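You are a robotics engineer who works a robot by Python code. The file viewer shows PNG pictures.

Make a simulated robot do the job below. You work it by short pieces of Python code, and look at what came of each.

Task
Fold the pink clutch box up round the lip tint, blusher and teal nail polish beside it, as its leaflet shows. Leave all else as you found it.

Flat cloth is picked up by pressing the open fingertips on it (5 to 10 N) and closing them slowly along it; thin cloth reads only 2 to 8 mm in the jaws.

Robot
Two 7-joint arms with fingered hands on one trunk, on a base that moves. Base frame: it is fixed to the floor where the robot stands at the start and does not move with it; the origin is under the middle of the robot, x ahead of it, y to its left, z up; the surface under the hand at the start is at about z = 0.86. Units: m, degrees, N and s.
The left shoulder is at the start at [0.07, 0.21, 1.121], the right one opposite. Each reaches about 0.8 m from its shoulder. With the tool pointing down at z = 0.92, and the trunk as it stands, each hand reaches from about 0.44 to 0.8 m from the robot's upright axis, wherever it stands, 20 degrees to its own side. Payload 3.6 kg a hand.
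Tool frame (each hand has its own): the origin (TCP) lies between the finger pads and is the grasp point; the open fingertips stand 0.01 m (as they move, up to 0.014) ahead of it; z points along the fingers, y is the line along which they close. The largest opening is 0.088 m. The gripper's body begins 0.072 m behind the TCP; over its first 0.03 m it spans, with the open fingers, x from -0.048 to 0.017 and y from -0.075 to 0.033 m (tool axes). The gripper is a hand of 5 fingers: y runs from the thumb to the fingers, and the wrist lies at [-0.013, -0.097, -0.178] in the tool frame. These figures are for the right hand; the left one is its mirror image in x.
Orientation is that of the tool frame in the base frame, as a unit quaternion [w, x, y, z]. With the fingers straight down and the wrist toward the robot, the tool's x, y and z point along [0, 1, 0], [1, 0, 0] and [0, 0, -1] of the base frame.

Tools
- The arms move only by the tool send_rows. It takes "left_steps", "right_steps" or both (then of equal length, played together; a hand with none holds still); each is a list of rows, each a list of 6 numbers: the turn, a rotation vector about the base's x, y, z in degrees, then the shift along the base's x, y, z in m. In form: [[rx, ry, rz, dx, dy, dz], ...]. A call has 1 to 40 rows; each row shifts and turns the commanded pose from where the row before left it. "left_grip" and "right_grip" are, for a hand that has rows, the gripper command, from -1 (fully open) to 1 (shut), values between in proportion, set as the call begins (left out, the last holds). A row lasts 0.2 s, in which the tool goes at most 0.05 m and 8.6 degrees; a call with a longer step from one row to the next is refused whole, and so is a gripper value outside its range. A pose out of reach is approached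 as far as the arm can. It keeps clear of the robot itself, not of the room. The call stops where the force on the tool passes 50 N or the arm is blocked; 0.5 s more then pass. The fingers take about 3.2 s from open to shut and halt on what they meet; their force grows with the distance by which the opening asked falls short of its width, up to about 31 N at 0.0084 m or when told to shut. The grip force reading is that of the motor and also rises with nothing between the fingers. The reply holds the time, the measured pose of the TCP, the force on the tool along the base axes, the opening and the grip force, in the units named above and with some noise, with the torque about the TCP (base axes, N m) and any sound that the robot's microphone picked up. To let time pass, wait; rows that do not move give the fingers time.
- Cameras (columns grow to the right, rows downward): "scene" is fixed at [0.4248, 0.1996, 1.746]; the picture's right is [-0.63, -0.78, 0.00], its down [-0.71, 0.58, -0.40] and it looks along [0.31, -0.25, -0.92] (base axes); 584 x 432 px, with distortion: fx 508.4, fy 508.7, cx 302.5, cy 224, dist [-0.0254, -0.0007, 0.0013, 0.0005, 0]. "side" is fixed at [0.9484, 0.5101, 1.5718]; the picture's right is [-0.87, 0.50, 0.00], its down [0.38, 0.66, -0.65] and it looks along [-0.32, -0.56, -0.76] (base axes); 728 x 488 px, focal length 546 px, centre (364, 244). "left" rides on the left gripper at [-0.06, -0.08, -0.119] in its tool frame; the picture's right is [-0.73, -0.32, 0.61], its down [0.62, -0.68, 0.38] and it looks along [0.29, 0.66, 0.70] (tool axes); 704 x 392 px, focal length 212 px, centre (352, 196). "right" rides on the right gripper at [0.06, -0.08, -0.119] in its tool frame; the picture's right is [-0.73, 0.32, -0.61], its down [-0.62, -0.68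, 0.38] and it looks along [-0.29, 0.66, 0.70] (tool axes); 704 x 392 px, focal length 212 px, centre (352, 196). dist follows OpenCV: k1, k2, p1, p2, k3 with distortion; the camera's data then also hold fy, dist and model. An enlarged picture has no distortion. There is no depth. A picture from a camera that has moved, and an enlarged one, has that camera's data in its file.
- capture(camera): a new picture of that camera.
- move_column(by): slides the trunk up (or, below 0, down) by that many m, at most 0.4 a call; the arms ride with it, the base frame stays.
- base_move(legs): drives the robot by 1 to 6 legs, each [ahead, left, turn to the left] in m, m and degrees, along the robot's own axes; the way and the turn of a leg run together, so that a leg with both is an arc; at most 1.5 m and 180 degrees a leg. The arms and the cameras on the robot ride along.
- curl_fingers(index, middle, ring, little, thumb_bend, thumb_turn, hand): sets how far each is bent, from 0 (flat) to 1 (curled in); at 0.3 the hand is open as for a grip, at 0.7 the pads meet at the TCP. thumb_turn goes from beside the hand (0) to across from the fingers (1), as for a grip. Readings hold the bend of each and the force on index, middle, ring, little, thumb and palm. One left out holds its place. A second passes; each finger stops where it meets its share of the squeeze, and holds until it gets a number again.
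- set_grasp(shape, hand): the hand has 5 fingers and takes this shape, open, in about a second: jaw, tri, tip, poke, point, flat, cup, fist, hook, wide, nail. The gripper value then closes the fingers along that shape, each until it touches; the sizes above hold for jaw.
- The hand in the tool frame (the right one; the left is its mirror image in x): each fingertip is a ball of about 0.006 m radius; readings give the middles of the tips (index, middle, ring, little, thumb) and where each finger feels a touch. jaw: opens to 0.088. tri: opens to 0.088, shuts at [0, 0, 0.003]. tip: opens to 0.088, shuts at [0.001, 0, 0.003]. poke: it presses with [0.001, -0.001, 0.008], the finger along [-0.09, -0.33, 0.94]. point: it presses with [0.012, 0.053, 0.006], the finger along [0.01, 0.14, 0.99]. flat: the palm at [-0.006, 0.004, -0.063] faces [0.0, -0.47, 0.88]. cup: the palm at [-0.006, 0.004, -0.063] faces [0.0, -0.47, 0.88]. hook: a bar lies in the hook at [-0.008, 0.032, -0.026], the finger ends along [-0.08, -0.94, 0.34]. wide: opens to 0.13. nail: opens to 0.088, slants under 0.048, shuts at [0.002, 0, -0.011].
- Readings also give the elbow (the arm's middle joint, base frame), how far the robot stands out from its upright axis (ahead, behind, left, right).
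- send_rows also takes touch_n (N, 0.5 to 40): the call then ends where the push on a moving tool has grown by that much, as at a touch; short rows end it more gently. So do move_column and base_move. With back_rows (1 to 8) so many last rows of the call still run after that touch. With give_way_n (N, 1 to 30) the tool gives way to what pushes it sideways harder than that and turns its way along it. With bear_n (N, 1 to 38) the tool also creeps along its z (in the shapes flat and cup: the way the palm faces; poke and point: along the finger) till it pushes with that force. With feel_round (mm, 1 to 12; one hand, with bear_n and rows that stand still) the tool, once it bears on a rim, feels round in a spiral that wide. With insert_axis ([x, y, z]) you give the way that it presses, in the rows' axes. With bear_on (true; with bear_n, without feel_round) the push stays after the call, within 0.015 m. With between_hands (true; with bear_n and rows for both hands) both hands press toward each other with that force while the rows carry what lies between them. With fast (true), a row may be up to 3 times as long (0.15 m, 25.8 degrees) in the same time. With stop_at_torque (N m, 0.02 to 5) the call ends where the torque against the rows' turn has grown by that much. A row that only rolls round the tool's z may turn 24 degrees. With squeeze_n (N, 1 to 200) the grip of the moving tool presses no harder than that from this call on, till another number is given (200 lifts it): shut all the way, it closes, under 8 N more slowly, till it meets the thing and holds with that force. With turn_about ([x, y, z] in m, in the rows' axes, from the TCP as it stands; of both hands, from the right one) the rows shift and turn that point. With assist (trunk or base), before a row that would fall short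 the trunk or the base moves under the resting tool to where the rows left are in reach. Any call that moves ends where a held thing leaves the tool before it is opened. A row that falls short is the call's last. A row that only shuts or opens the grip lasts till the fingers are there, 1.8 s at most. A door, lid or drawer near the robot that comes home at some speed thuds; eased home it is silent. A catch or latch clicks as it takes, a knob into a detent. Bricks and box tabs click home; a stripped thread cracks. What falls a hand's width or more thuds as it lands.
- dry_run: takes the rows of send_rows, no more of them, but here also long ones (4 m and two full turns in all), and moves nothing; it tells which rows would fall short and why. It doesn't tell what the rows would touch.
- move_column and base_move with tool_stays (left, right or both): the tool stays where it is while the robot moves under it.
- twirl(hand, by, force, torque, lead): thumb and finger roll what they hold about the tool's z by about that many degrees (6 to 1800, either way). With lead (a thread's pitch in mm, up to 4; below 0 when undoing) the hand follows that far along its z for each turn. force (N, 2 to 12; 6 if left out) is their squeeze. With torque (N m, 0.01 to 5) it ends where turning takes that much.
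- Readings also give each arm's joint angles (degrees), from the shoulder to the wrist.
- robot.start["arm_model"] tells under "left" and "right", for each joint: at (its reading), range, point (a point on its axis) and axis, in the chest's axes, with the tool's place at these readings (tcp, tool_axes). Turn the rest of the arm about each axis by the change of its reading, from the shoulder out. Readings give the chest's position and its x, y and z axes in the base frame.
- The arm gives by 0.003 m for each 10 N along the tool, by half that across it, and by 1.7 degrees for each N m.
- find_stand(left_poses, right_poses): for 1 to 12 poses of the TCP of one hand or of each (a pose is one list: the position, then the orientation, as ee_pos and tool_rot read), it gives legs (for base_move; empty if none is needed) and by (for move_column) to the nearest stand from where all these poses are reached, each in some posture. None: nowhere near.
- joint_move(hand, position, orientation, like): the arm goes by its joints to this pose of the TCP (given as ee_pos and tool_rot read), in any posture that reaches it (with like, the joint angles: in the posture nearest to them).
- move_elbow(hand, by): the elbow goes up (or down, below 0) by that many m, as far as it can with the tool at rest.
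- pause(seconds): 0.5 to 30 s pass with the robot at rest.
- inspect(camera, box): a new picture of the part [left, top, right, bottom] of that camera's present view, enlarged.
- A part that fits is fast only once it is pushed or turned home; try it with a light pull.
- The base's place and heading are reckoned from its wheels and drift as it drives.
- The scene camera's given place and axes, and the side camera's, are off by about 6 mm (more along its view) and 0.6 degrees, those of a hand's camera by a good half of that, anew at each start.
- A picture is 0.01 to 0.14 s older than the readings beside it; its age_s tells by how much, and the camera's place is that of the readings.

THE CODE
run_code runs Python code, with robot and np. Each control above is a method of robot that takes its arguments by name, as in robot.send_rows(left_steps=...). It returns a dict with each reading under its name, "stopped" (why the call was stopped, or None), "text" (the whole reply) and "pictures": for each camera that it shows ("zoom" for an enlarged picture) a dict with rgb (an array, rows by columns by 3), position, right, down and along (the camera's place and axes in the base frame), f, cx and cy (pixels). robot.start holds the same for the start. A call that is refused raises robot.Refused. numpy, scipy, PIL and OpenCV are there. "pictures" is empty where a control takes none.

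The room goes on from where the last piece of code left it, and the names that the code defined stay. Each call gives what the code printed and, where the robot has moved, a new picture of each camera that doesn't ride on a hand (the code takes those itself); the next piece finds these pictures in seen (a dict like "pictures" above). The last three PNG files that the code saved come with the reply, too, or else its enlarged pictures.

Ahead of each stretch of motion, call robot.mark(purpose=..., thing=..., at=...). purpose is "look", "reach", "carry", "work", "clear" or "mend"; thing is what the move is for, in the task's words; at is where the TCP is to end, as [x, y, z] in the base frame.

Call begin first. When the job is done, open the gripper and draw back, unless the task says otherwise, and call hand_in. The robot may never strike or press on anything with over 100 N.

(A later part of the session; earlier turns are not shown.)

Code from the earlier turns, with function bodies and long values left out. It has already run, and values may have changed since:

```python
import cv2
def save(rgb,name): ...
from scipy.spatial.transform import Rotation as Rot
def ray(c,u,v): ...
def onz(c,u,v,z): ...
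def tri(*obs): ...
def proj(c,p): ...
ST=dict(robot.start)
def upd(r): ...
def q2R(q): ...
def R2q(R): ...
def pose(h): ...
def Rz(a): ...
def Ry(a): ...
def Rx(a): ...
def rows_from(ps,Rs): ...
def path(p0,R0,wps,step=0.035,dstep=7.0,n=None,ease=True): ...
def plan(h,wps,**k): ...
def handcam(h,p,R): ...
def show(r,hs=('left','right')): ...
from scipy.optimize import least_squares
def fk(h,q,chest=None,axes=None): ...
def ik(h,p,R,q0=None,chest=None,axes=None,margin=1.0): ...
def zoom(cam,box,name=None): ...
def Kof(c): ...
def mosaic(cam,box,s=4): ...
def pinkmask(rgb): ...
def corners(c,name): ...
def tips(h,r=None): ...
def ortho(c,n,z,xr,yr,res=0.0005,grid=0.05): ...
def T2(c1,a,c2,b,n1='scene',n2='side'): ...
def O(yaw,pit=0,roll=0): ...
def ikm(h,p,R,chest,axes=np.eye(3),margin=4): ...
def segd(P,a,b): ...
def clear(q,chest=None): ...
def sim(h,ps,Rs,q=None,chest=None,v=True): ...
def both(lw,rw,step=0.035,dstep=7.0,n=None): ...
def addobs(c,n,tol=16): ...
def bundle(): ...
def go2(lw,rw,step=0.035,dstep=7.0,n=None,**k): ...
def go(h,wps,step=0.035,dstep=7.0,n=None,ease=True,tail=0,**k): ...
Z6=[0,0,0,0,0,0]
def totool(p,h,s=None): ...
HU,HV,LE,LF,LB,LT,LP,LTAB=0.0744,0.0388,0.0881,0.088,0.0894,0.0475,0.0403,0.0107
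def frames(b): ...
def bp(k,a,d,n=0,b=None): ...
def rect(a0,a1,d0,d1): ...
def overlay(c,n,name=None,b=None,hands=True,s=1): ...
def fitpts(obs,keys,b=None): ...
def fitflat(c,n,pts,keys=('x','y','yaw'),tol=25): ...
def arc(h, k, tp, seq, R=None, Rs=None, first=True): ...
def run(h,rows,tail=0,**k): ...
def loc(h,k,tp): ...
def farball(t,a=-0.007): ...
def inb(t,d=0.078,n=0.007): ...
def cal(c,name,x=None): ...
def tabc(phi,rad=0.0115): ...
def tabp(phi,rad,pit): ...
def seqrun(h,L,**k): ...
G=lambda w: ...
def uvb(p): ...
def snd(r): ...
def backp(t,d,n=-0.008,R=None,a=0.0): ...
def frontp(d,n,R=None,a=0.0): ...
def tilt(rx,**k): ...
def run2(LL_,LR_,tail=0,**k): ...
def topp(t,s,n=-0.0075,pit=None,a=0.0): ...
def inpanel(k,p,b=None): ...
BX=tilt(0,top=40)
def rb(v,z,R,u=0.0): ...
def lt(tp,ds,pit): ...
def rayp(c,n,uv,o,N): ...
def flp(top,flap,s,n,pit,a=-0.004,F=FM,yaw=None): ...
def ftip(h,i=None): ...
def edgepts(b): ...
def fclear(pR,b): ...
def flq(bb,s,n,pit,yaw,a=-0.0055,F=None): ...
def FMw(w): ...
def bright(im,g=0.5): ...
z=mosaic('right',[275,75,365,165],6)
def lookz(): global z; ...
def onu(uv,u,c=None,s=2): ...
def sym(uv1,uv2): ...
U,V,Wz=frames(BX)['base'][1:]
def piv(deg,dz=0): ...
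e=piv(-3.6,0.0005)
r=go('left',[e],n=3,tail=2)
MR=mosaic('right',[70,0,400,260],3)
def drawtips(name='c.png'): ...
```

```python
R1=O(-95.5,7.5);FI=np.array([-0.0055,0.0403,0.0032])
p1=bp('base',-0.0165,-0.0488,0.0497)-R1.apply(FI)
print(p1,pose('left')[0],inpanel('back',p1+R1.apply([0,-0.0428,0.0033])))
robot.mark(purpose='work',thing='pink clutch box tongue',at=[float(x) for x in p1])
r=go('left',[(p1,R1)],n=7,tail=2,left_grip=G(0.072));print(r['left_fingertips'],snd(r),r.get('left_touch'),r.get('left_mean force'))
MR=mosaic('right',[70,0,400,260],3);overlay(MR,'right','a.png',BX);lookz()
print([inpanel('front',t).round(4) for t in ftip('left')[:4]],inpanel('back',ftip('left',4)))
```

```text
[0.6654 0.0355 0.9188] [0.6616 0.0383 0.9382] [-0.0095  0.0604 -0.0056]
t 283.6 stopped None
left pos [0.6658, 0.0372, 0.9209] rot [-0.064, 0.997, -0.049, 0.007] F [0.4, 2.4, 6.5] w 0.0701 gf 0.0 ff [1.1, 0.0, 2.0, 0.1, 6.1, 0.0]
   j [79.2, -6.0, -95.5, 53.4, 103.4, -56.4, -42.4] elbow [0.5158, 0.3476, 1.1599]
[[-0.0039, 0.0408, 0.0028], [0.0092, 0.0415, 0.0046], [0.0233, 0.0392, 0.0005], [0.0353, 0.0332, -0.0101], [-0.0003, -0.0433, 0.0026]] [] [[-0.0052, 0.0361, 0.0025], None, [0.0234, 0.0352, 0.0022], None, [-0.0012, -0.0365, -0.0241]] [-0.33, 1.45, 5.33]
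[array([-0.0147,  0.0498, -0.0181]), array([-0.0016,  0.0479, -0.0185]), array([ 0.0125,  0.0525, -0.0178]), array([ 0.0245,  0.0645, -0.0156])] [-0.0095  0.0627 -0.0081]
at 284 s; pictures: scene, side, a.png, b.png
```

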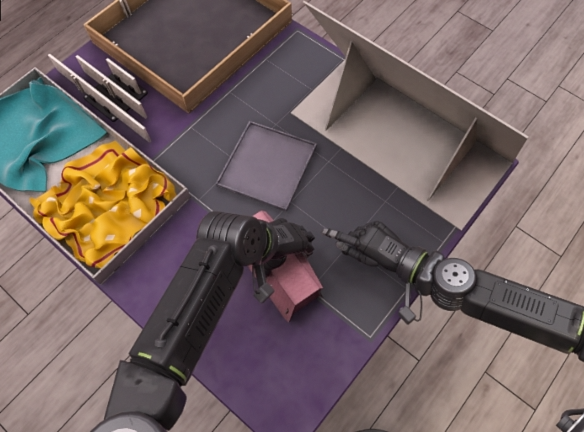

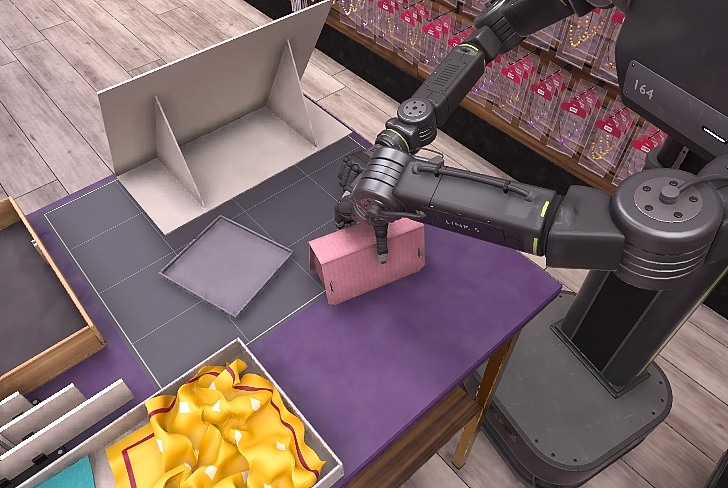

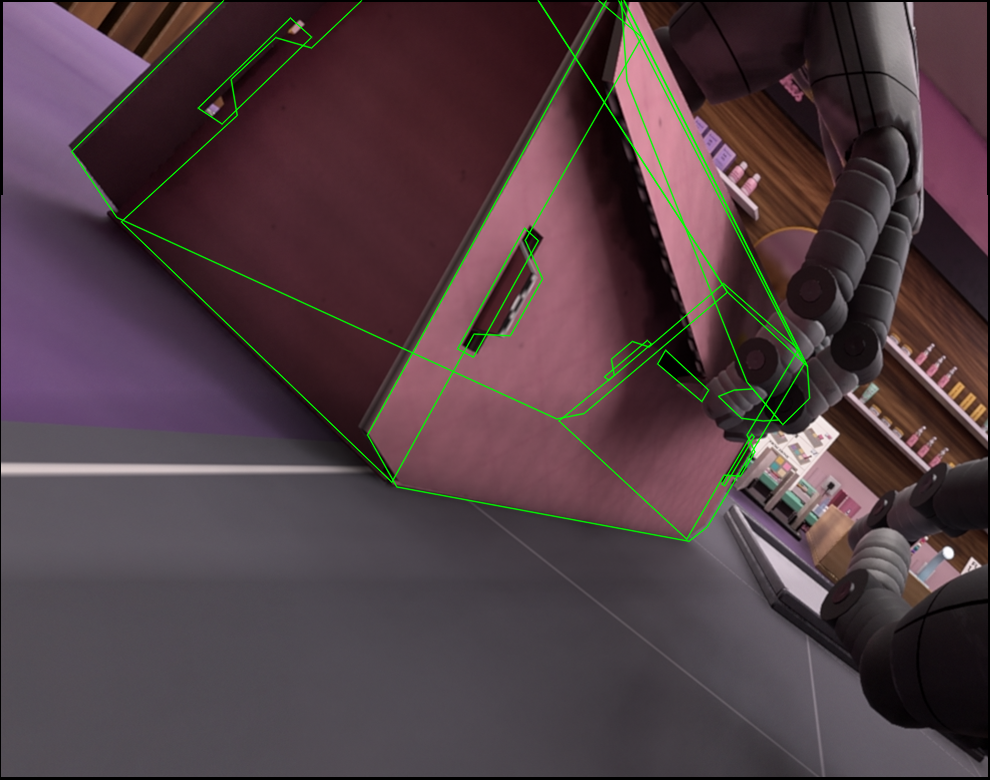

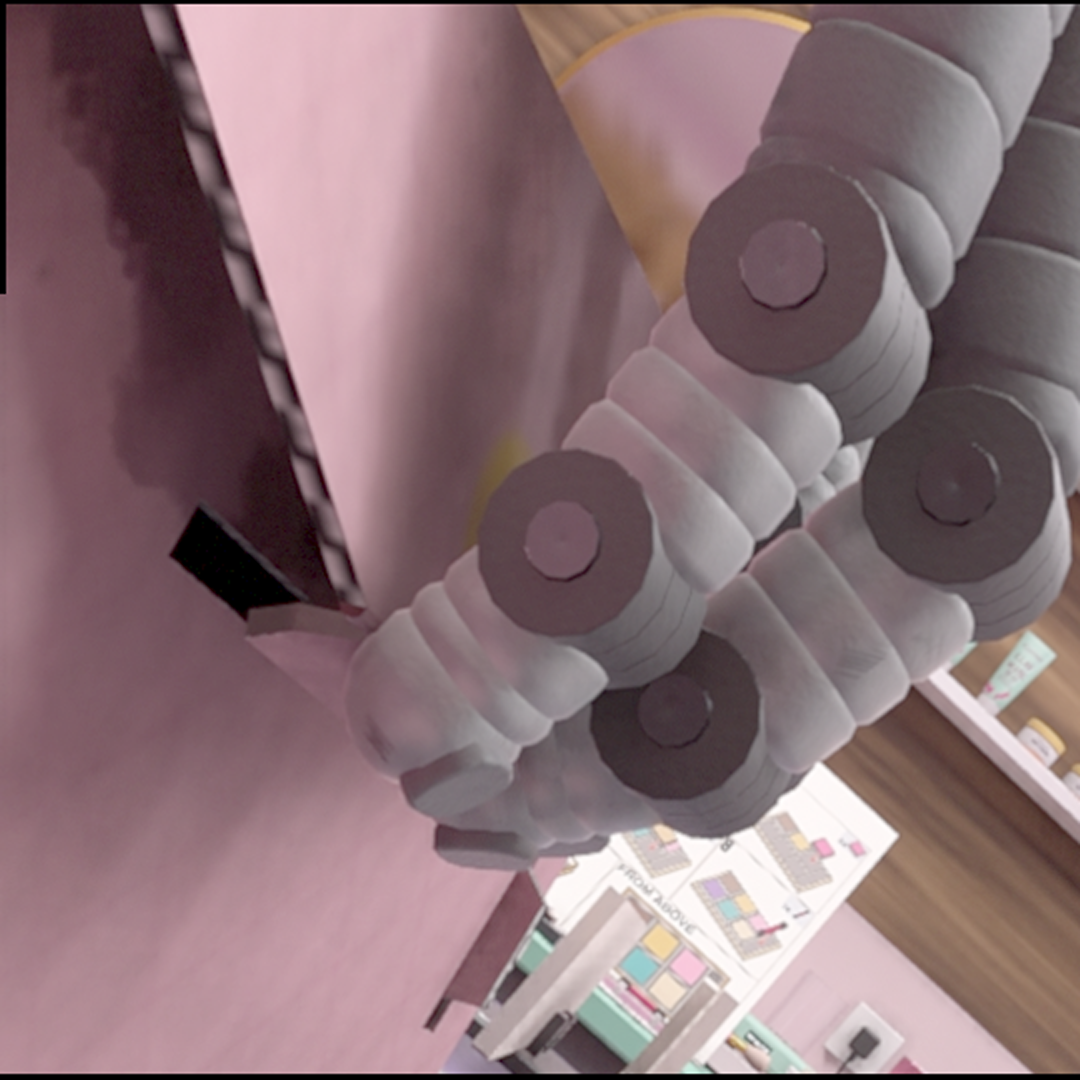

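```python
print('tip',onu((245,637),-.0116),onu((249,610),-.0116),'end',onu((352,609),-.0223),'slot',onu((200,502),-.017),onu((169,554),-.017))
def piv(deg,dz=0,th=np.array([0,-0.0365,-0.024])):
    p0,R0=pose('left');R1=Rot.from_rotvec(U*np.radians(deg))*R0;return p0+R0.apply(th)-R1.apply(th)+[0,0,dz],R1
e=piv(-3.3,0.0003);print(e[0]+e[1].apply(ST['left_fingertips'][0])-ftip('left',0))
robot.mark(purpose='work',thing='pink clutch box tongue',at=[float(x) for x in e[0]])
r=go('left',[e],n=3,tail=2);print(r['left_fingertips'],snd(r),r.get('left_touch'),r.get('left_mean force'))
MR=mosaic('right',[70,0,400,260],3);overlay(MR,'right','a.png',BX);lookz()
print([inpanel('front',t).round(4) for t in ftip('left')[:4]],inpanel('back',ftip('left',4)))
```

```text
tip [46.1642 -4.4705] [47.8709 -3.7508] end [ 50.4369 -14.9991] slot [51.8374  0.1979] [47.8574  0.2529]
[-0.0002 -0.002   0.0046]
t 285.2 stopped None
left pos [0.6667, 0.034, 0.9213] rot [-0.037, 0.998, -0.049, 0.004] F [0.2, 1.4, 4.4] w 0.0735 gf 6.9 ff [2.3, 0.8, 1.2, 0.0, 6.6, 0.0]
   j [78.2, -4.5, -93.9, 54.8, 104.0, -54.9, -43.8] elbow [0.5149, 0.3535, 1.1568]
[[-0.0056, 0.0385, 0.0045], [0.0094, 0.0399, 0.0037], [0.0231, 0.0375, -0.0003], [0.0355, 0.037, -0.0103], [-0.0002, -0.0402, 0.0033]] [] [[-0.0052, 0.0351, 0.003], [0.009, 0.0348, 0.0025], [0.0222, 0.0344, 0.0022], None, [-0.0015, -0.031, -0.0237]] [-0.32, 2.19, 4.92]
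[array([-0.0152,  0.0506, -0.0193]), array([-0.0002,  0.051 , -0.0212]), array([ 0.0135,  0.0555, -0.0201]), array([ 0.0258,  0.0653, -0.0224])] [-0.0083  0.061  -0.0017]
at 285 s; pictures: scene, side, a.png, b.png
```

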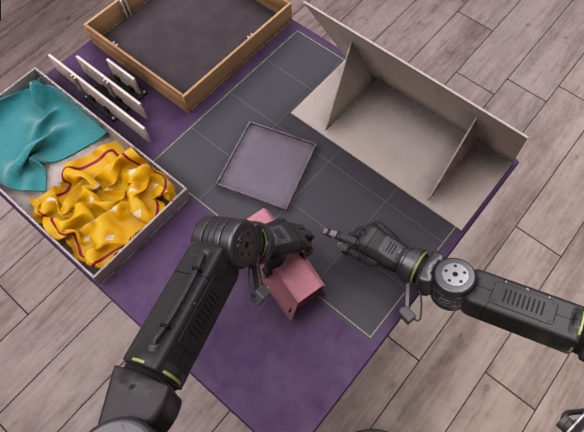

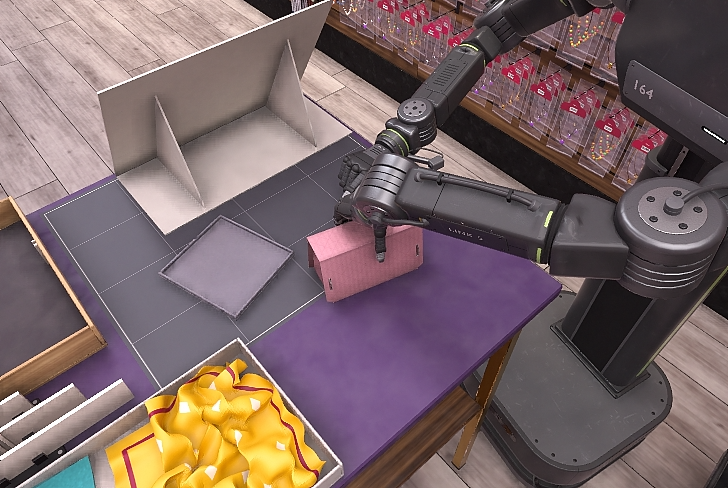

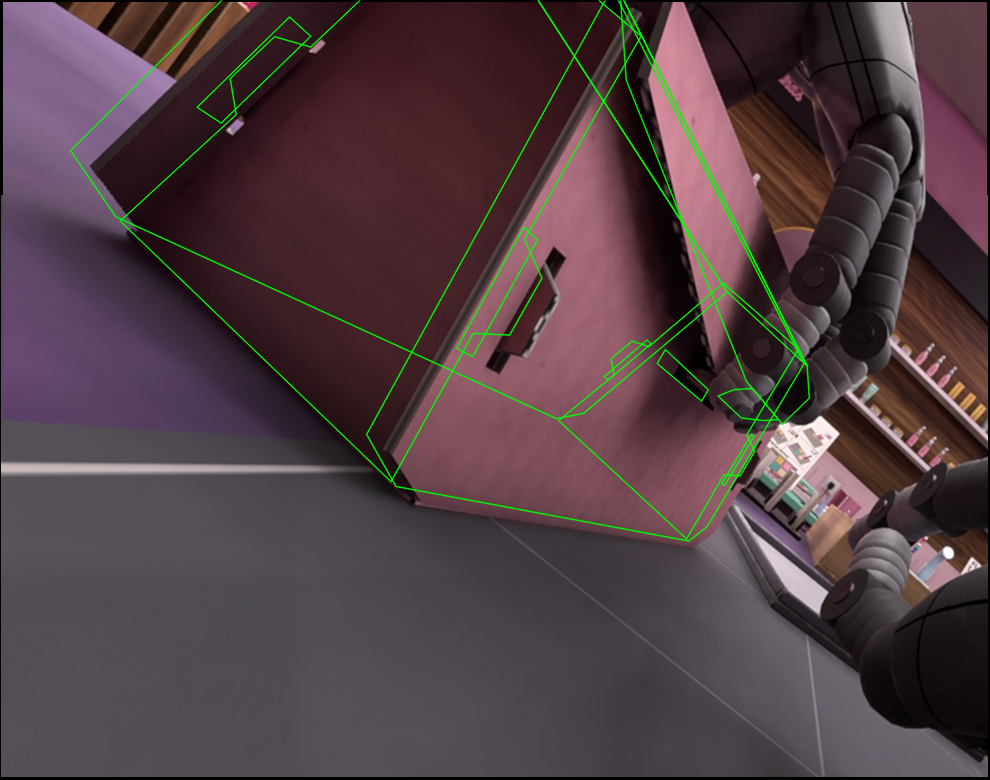

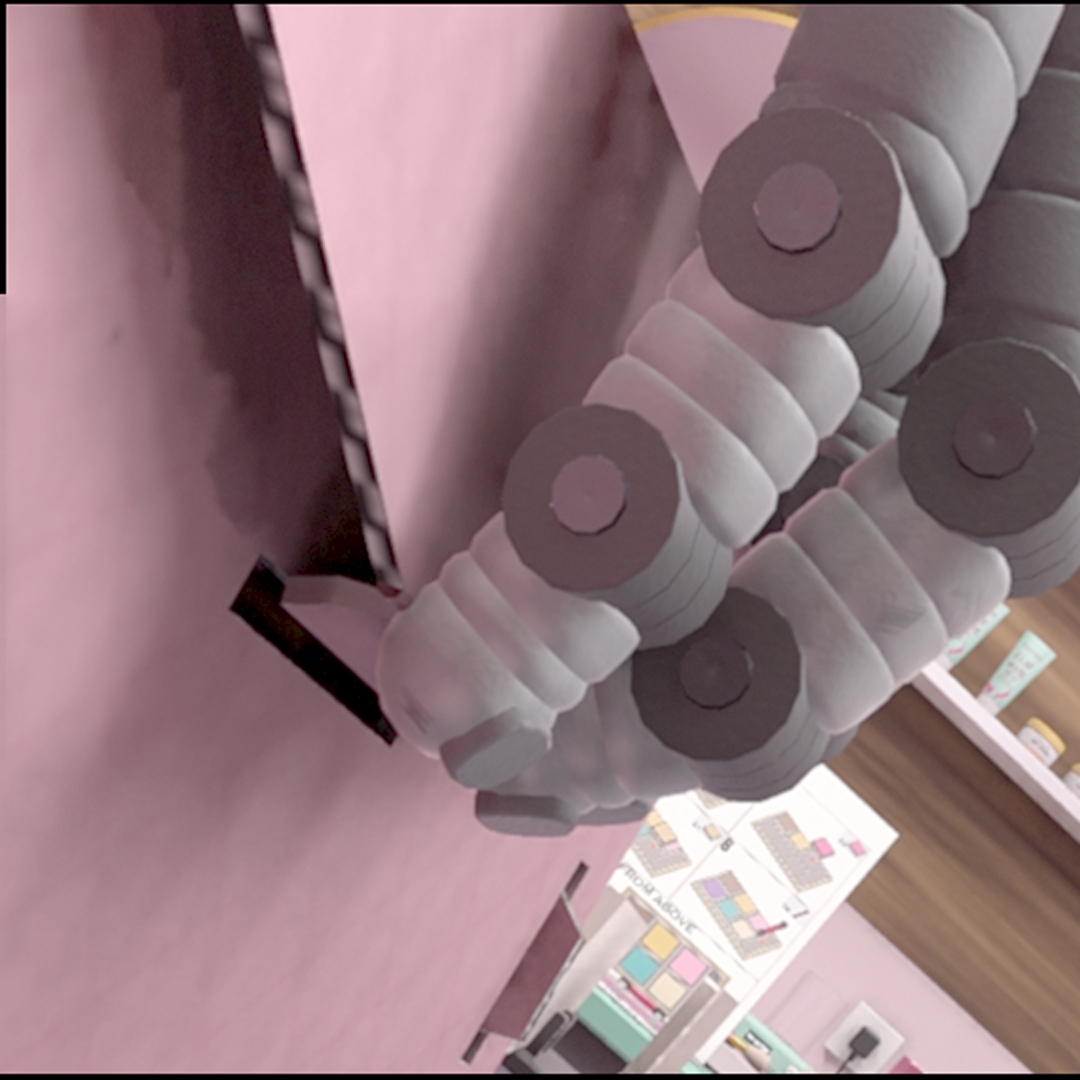

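```python
obs=[(MR,'right',k,uv) for k,uv in [(('back',-.085,.008,0),(94,170)),(('front',-.085,.008,-.001),(392,453)),(('front',-.085,LF,-.001),(642,14)),(('front',.0744,0,-.001),(695,546))]]+[(z,'right',k,(uv[0]/2,uv[1]/2)) for k,uv in [(('front',-.017,.0518,-.0002),(261,555)),(('front',-.017,.0479,-.0002),(230,607)),(('front',.017,.0479,-.0002),(392,745))]]
b=fitpts(obs,['x','y','yaw'],BX);BX.update(b)
print('tip',onu((281,601),-.0116),onu((286,575),-.0116),'end',onu((390,590),-.0223),'slot',onu((261,555),-.017),onu((230,607),-.017),onu((392,745),.017))
zz=[zoom('right',[262,95,379,160]) for _ in range(6)];im=np.mean([a['rgb'] for a in zz],0)
save(cv2.resize(bright(im[90:290,160:340],0.42),None,fx=5,fy=5,interpolation=cv2.INTER_CUBIC),'a.png')
print(r['text'])
```

```text
{'x': 0.6769, 'y': 0.0393, 'yaw': -4.545} res [ 0.4  0.2  2.5  3.5 -1.7 -1.   4.3  3.6 -1.3 -0.8 -0.7 -1.2 -0.5 -1.3]
tip [50.38   -0.5393] [52.0676  0.0857] end [ 53.582  -11.7207] slot [51.8008 -0.4163] [47.811 -0.37 ] [47.7696 -0.3717]
time: 285.2
left_ee_pos: [0.6667, 0.034, 0.9213]
left_tool_rot: [-0.037, 0.998, -0.049, 0.004]
left_wrist_force: [0.2, 1.4, 4.4]
left_mean force: [-0.32, 2.19, 4.92]
left_ft_torque: [0.01, -0.01, -0.01]
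left_width: 0.0735
left_grasp_force: 6.9
left_shape: jaw
left_bend: [0.39, 0.39, 0.42, 0.43, 0.35, 0.98]
left_finger forces: [2.3, 0.8, 1.2, 0.0, 6.6, 0.0]
left_fingertips: [[-0.0056, 0.0385, 0.0045], [0.0094, 0.0399, 0.0037], [0.0231, 0.0375, -0.0003], [0.0355, 0.037, -0.0103], [-0.0002, -0.0402, 0.0033]]
left_touch: [[-0.0052, 0.0351, 0.003], [0.009, 0.0348, 0.0025], [0.0222, 0.0344, 0.0022], -, [-0.0015, -0.031, -0.0237]]
left_joint angles: [78.2, -4.5, -93.9, 54.8, 104.0, -54.9, -43.8]
left_elbow: [0.5149, 0.3535, 1.1568]
right_ee_pos: [0.6369, -0.0777, 0.8748]
right_tool_rot: [0.213, 0.556, 0.75, 0.286]
right_wrist_force: [-0.3, -0.2, 0.2]
right_mean force: [-0.24, -0.06, 0.19]
right_ft_torque: [0.03, 0.01, 0.01]
right_width: 0.0
right_grasp_force: 0.0
right_shape: point
right_bend: [0.29, 1.0, 1.0, 1.0, 0.99, 0.87]
right_finger forces: [0.0, 0.1, 0.1, 0.1, 0.1, 0.0]
right_fingertips: [[0.011, 0.0525, 0.0003], [-0.0086, -0.006, -0.0488], [-0.0208, -0.0083, -0.053], [-0.0307, -0.0075, -0.0563], [0.0151, 0.026, -0.0223]]
right_joint angles: [-15.7, 49.7, -12.9, 110.8, 138.4, 7.2, -95.5]
right_elbow: [0.1894, -0.2428, 1.0161]
left joints allow a turn about the tool's z of: [20.0, -110.0]
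trunk travel left (down, up): [-0.758, 0.182]
robot x, y, heading: [0.1491, 0.1947, -0.3]
stands out: [0.589, 0.267, 0.267, 0.518]
chest position: [0.1535, 0.1962, 1.222]
chest axes: [[1.0, -0.004, -0.0019], [0.004, 1.0, 0.0011], [0.0019, -0.0011, 1.0]]
at 285 s; pictures: a.png
```

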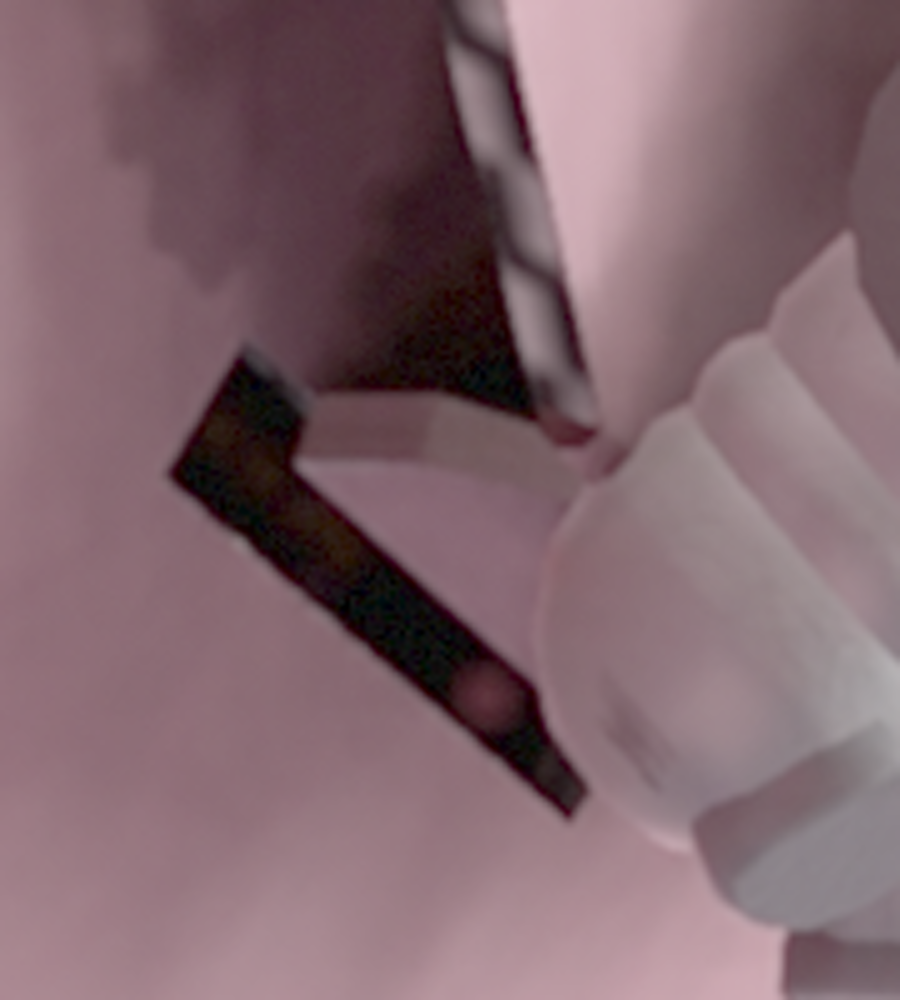

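```python
e=piv(1.4,0.0,np.array([0,-0.031,-0.0237]));print(e[0]+e[1].apply(ST['left_fingertips'][0])-ftip('left',0))
robot.mark(purpose='work',thing='pink clutch box tongue',at=[float(x) for x in e[0]])
r=go('left',[e],n=2,tail=1);print(r['left_fingertips'],snd(r),r.get('left_touch'),r.get('left_mean force'))
def lookf(box=[262,95,379,160]):
    zz=[zoom('right',box) for _ in range(5)];im=np.mean([a['rgb'] for a in zz],0)
    save(cv2.resize(bright(im[70:330,140:400],0.42),None,fx=4,fy=4,interpolation=cv2.INTER_CUBIC),'a.png')
lookf();lookz()
```

```text
[ 0.0001  0.0008 -0.0016]
t 286.5 stopped None
left pos [0.6674, 0.0348, 0.9199] rot [-0.047, 0.998, -0.049, 0.006] F [-0.8, -0.2, 0.6] w 0.0704 gf 3.0 ff [1.5, 0.1, 0.6, 0.1, 2.3, 0.1]
   j [78.4, -5.2, -94.4, 54.0, 103.6, -55.5, -43.6] elbow [0.5181, 0.3488, 1.1599]
[[-0.0046, 0.0383, 0.0037], [0.0089, 0.0386, 0.004], [0.0225, 0.0363, -0.0006], [0.0366, 0.0363, -0.0104], [-0.0003, -0.0387, 0.0029]] [] [[-0.0052, 0.0333, 0.0033], None, [0.0228, 0.032, 0.0019], None, [0.0002, -0.0331, 0.0046]] None
at 287 s; pictures: scene, side, a.png, b.png
```

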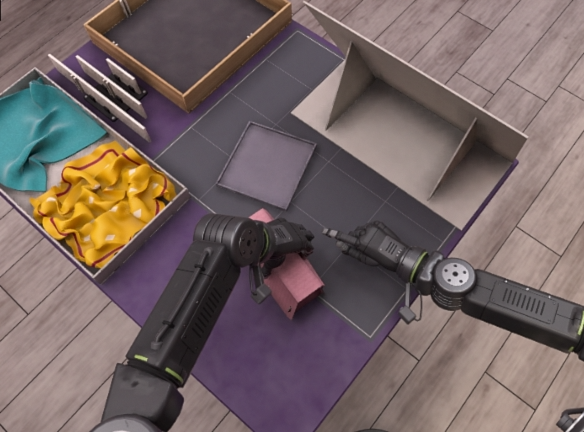

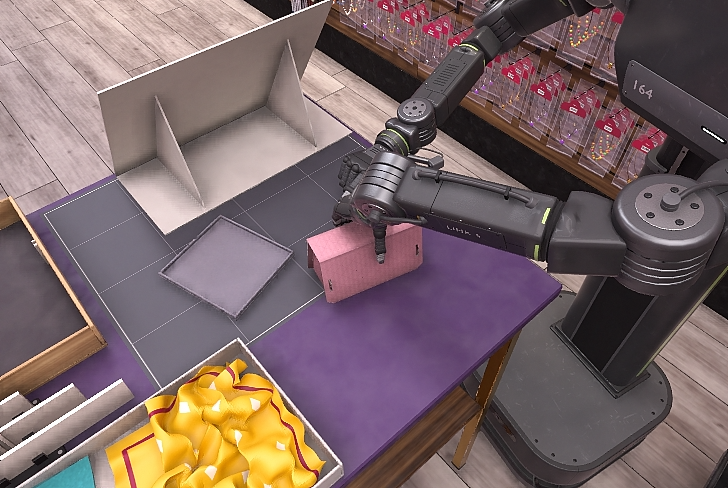

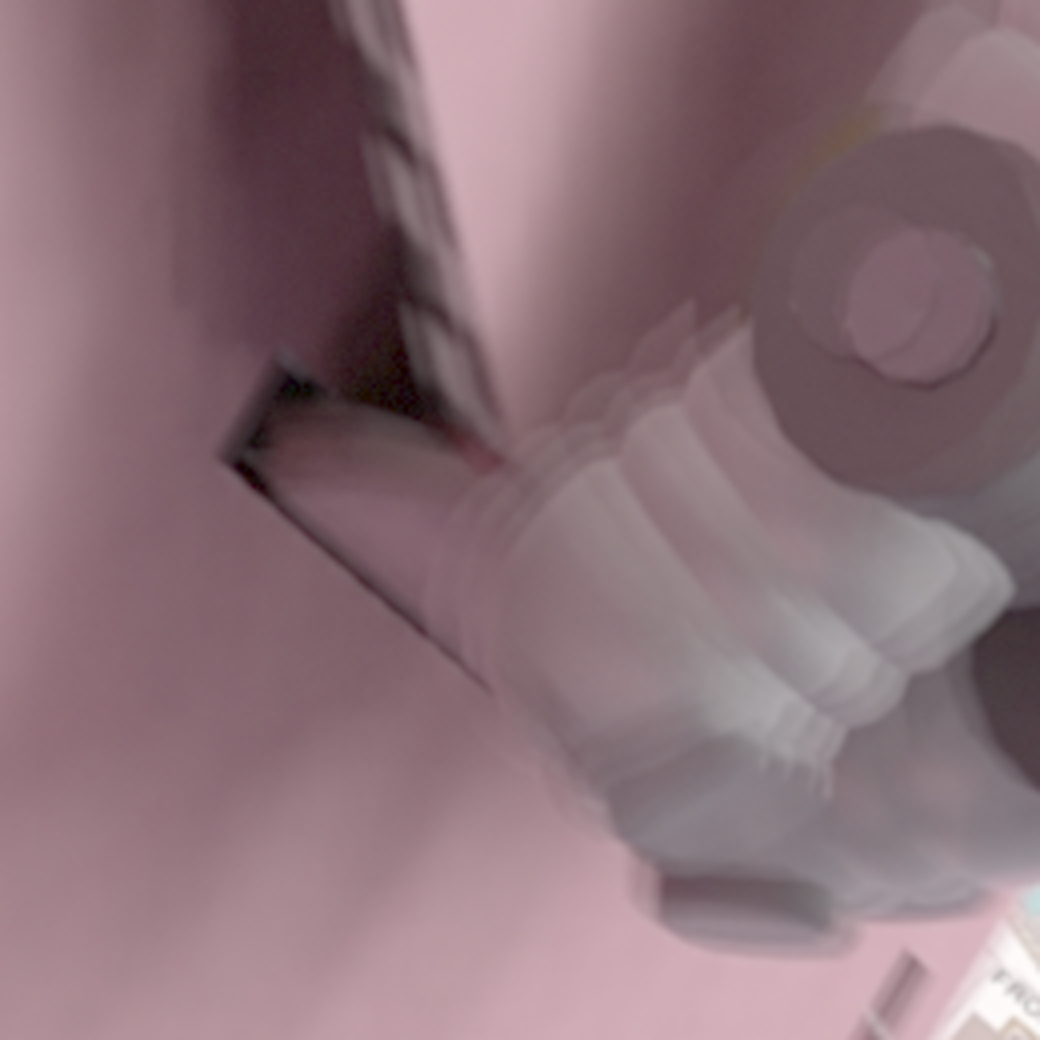

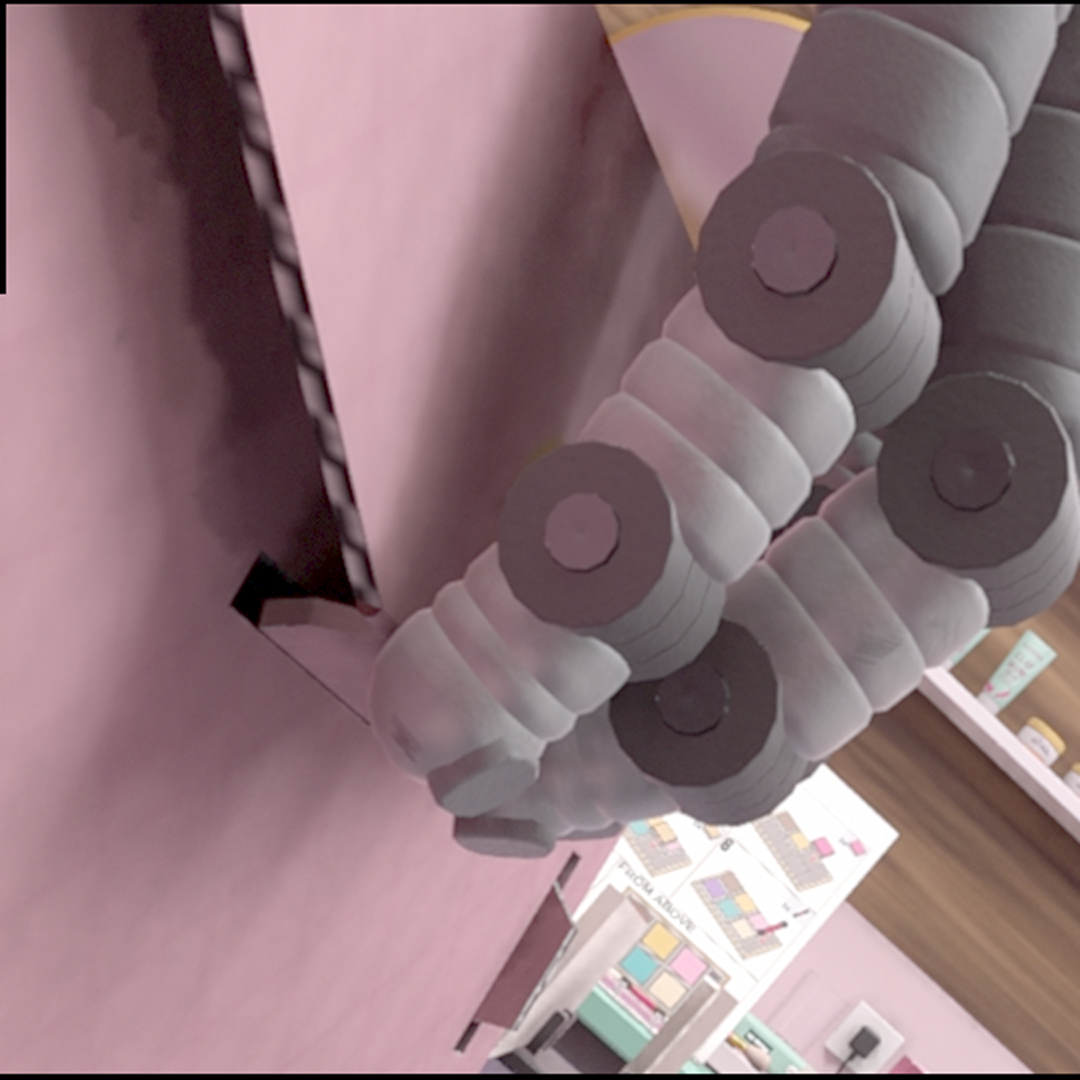

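```python
p0,R0=pose('left')
robot.mark(purpose='work',thing='pink clutch box tongue',at=[float(x) for x in p0])
r=run('left',[Z6]*4,left_grip=G(0.058),squeeze_n=10);print(r['left_fingertips'],snd(r),r.get('left_touch'),r.get('left_mean force'))
MR=mosaic('right',[70,0,400,260],3);save(MR['rgb'],'a.png');lookz()
```

```text
t 289.6 stopped None
left pos [0.6677, 0.0348, 0.9196] rot [-0.047, 0.998, -0.049, 0.006] F [-0.2, 0.5, -1.2] w 0.0596 gf 5.2 ff [2.5, 0.9, 1.6, 0.0, 4.4, 0.0]
   j [78.4, -5.1, -94.4, 54.0, 103.6, -55.4, -43.5] elbow [0.5181, 0.3488, 1.1599]
   touch [[-0.0049, 0.0298, 0.0034], [0.0091, 0.0295, 0.003], [0.0233, 0.0274, 0.0013], None, [0.0005, -0.0315, 0.0024]] meanF R [-0.1, -0.04, 0.14] L [-0.02, 0.03, 0.12]
[[-0.0051, 0.0341, 0.0038], [0.0088, 0.0349, 0.0032], [0.0237, 0.0326, 0.0002], [0.0357, 0.0325, -0.0095], [-0.0005, -0.0356, 0.0034]] [] [[-0.0049, 0.0298, 0.0034], [0.0091, 0.0295, 0.003], [0.0233, 0.0274, 0.0013], None, [0.0005, -0.0315, 0.0024]] [-0.02, 0.03, 0.12]
at 290 s; pictures: scene, side, a.png, b.png
```

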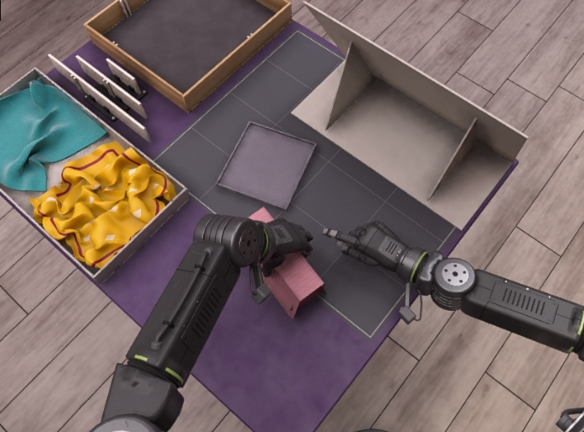

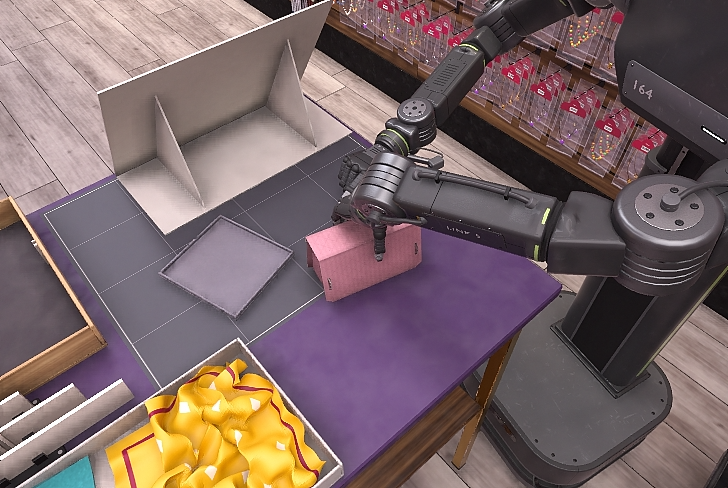

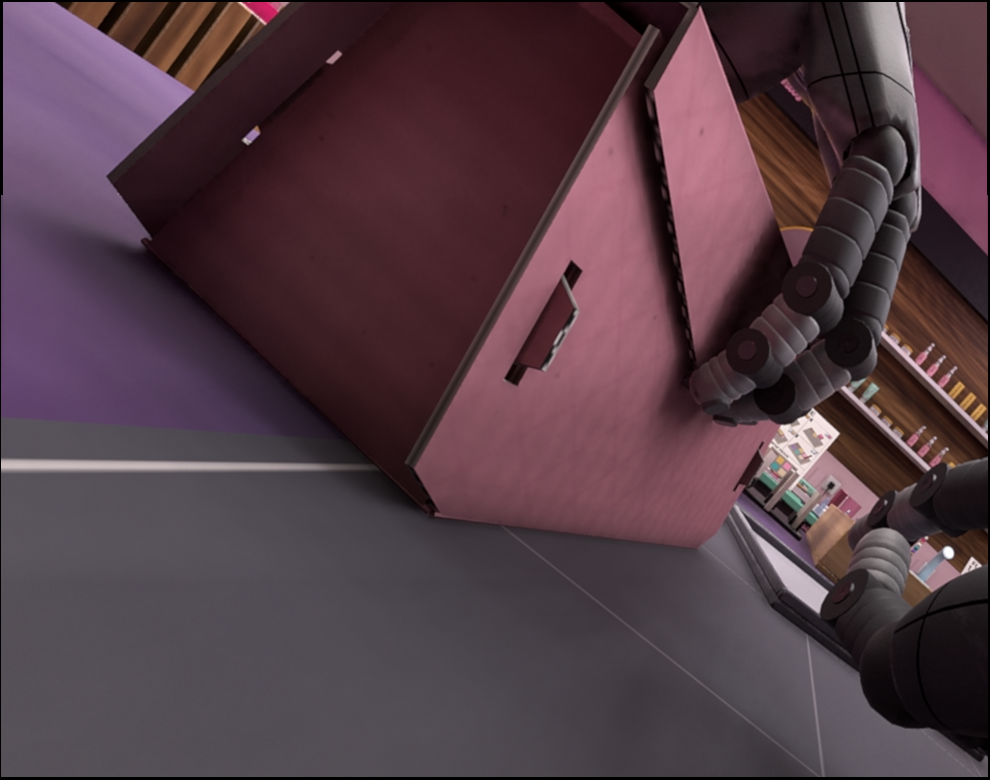

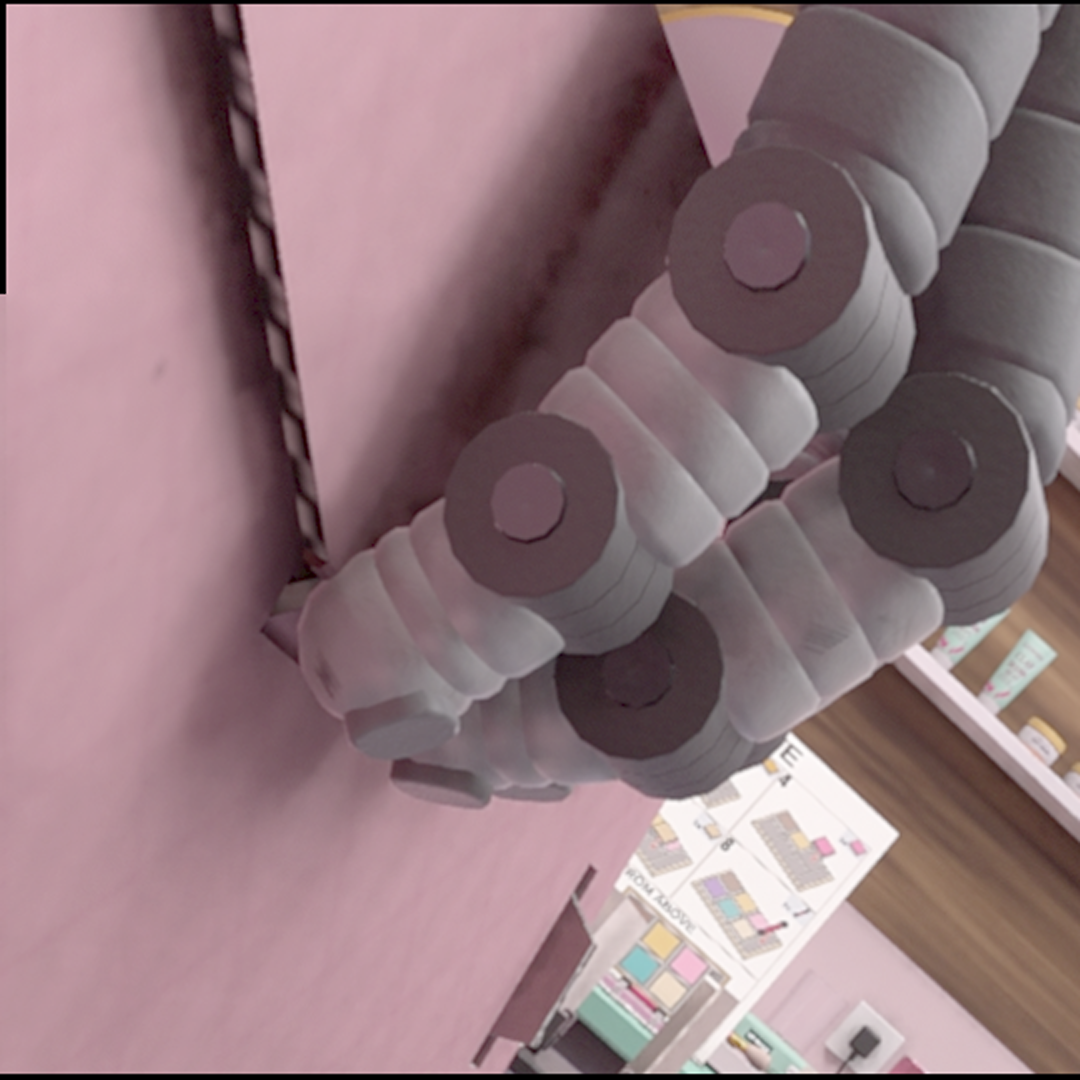

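```python
obs=[(MR,'right',k,uv) for k,uv in [(('back',-.085,.008,0),(111,179)),(('front',-.085,.008,-.001),(414,467)),(('front',-.085,LF,-.001),(660,30)),(('front',.0744,0,-.001),(699,548)),(('flap',-.085,0,0),(691,6)),(('flap',-.085,.0135,0),(650,88))]]+[(z,'right',k,(uv[0]/2,uv[1]/2)) for k,uv in [(('front',-.017,.0479,-.0002),(260,630)),(('flap',-.0223,LP,0),(316,563))]]
b=fitpts(obs,['x','y','yaw','top','flap'],dict(BX,top=74,flap=82));BX.update(b)
print('end',onu((316,563),-.0223),'slot',onu((260,630),-.017),'hinge',onu((691,6),-.085,MR,1))
print([inpanel('front',t).round(4) for t in ftip('left')[:4]],inpanel('back',ftip('left',4)));lookf()
```

```text
{'x': 0.6779, 'y': 0.0377, 'yaw': -3.2065, 'top': 74.2973, 'flap': 82.9162} res [-2.3  3.   4.4  4.1  0.6  3.4  1.7  0.9 -5.2 -0.2 -4.6 -2.9 -0.2 -1.3
  2.3 -1.2]
end [52.9423 -3.7812] slot [47.7673 -0.3125] hinge [93.8549 -3.192 ]
[array([-0.0165,  0.0514, -0.0073]), array([-0.0027,  0.0518, -0.0088]), array([ 0.0123,  0.0553, -0.0081]), array([ 0.0241,  0.0646, -0.0111])] [-0.009   0.0591 -0.0042]
at 290 s; pictures: a.png
```

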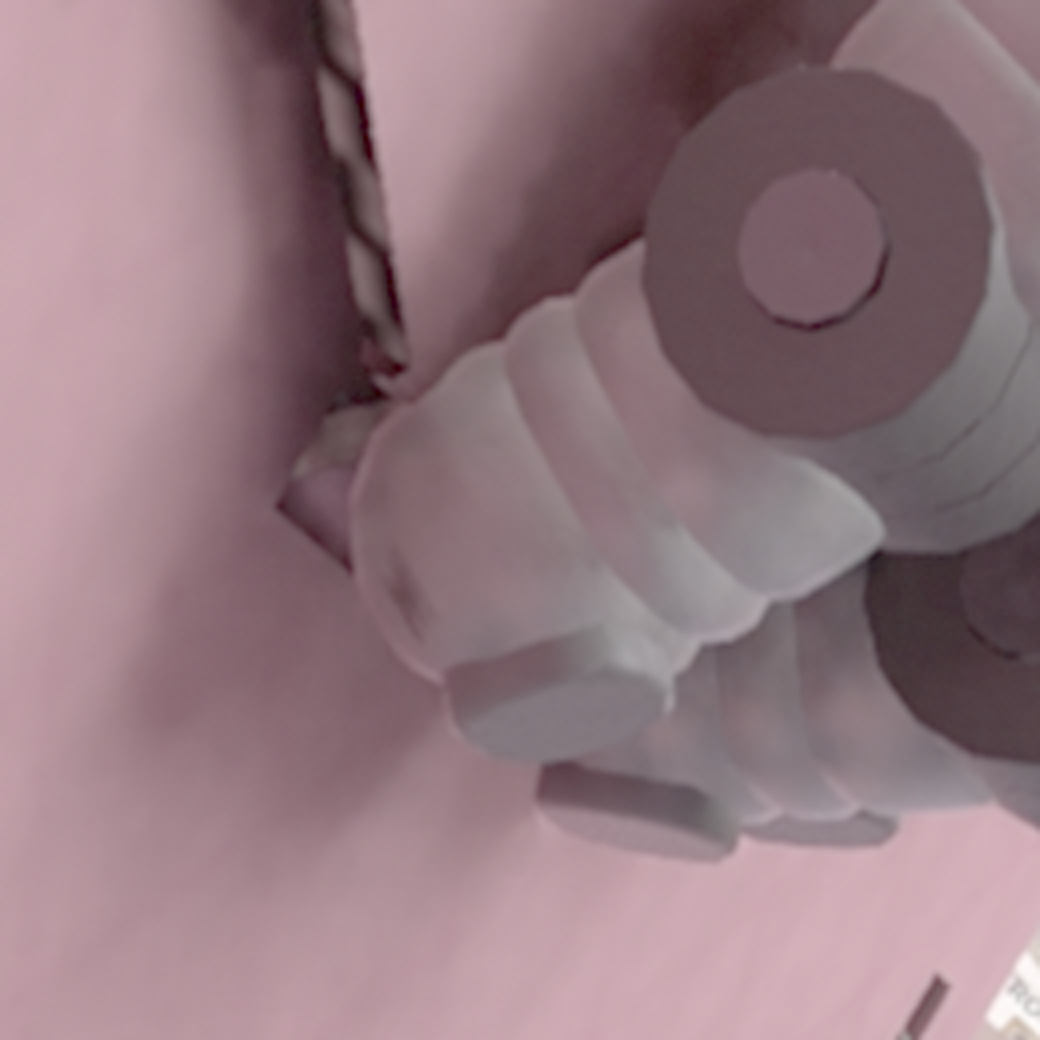

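```python
U,V,Wz=frames(BX)['base'][1:]
e=piv(2.6,-0.0004,np.array(ST['left_fingertips'][4]));print(e[0]+e[1].apply(ST['left_fingertips'][0])-ftip('left',0))
robot.mark(purpose='work',thing='pink clutch box tongue',at=[float(x) for x in e[0]])
r=go('left',[e],n=3);print(snd(r),r.get('left_touch'))
r=run('left',[Z6]*3,left_grip=G(0.053),squeeze_n=10);print(r['left_fingertips'],snd(r))
MR=mosaic('right',[70,0,400,260],3);save(MR['rgb'],'a.png');lookz()
```

```text
[ 0.      0.0004 -0.0035]
t 290.8 stopped None
left pos [0.6671, 0.0355, 0.9177] rot [-0.07, 0.996, -0.049, 0.005] F [0.1, 0.5, -0.1] w 0.0587 gf 2.8 ff [0.8, 0.2, 1.6, 0.1, 2.1, 0.0]
   j [79.0, -6.7, -95.3, 52.4, 102.9, -57.2, -42.5] elbow [0.5137, 0.339, 1.1635]
['heard: click'] [[-0.0052, 0.0297, 0.0023], None, [0.0217, 0.0288, 0.0015], None, [0.0005, -0.0309, 0.0025]]
t 291.6 stopped None
left pos [0.6667, 0.0354, 0.9172] rot [-0.071, 0.996, -0.049, 0.004] F [-0.8, 0.0, 0.3] w 0.056 gf 10.0 ff [4.5, 2.4, 2.2, 0.1, 8.7, 0.1]
   j [79.0, -6.8, -95.4, 52.3, 102.9, -57.2, -42.5] elbow [0.5168, 0.3404, 1.1602]
   touch [[-0.0058, 0.0303, 0.0005], [0.0096, 0.0287, 0.0015], [0.0231, 0.0297, 0.0007], None, [-0.0002, -0.0312, 0.0028]] meanF R [0.24, 0.49, 0.07] L [0.02, 0.07, 0.53]
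[[-0.0049, 0.0333, 0.0036], [0.0093, 0.0328, 0.0031], [0.0237, 0.0326, 0.0002], [0.0368, 0.0304, -0.0098], [0.0001, -0.0351, 0.0027]] []
at 292 s; pictures: scene, side, a.png, b.png
```

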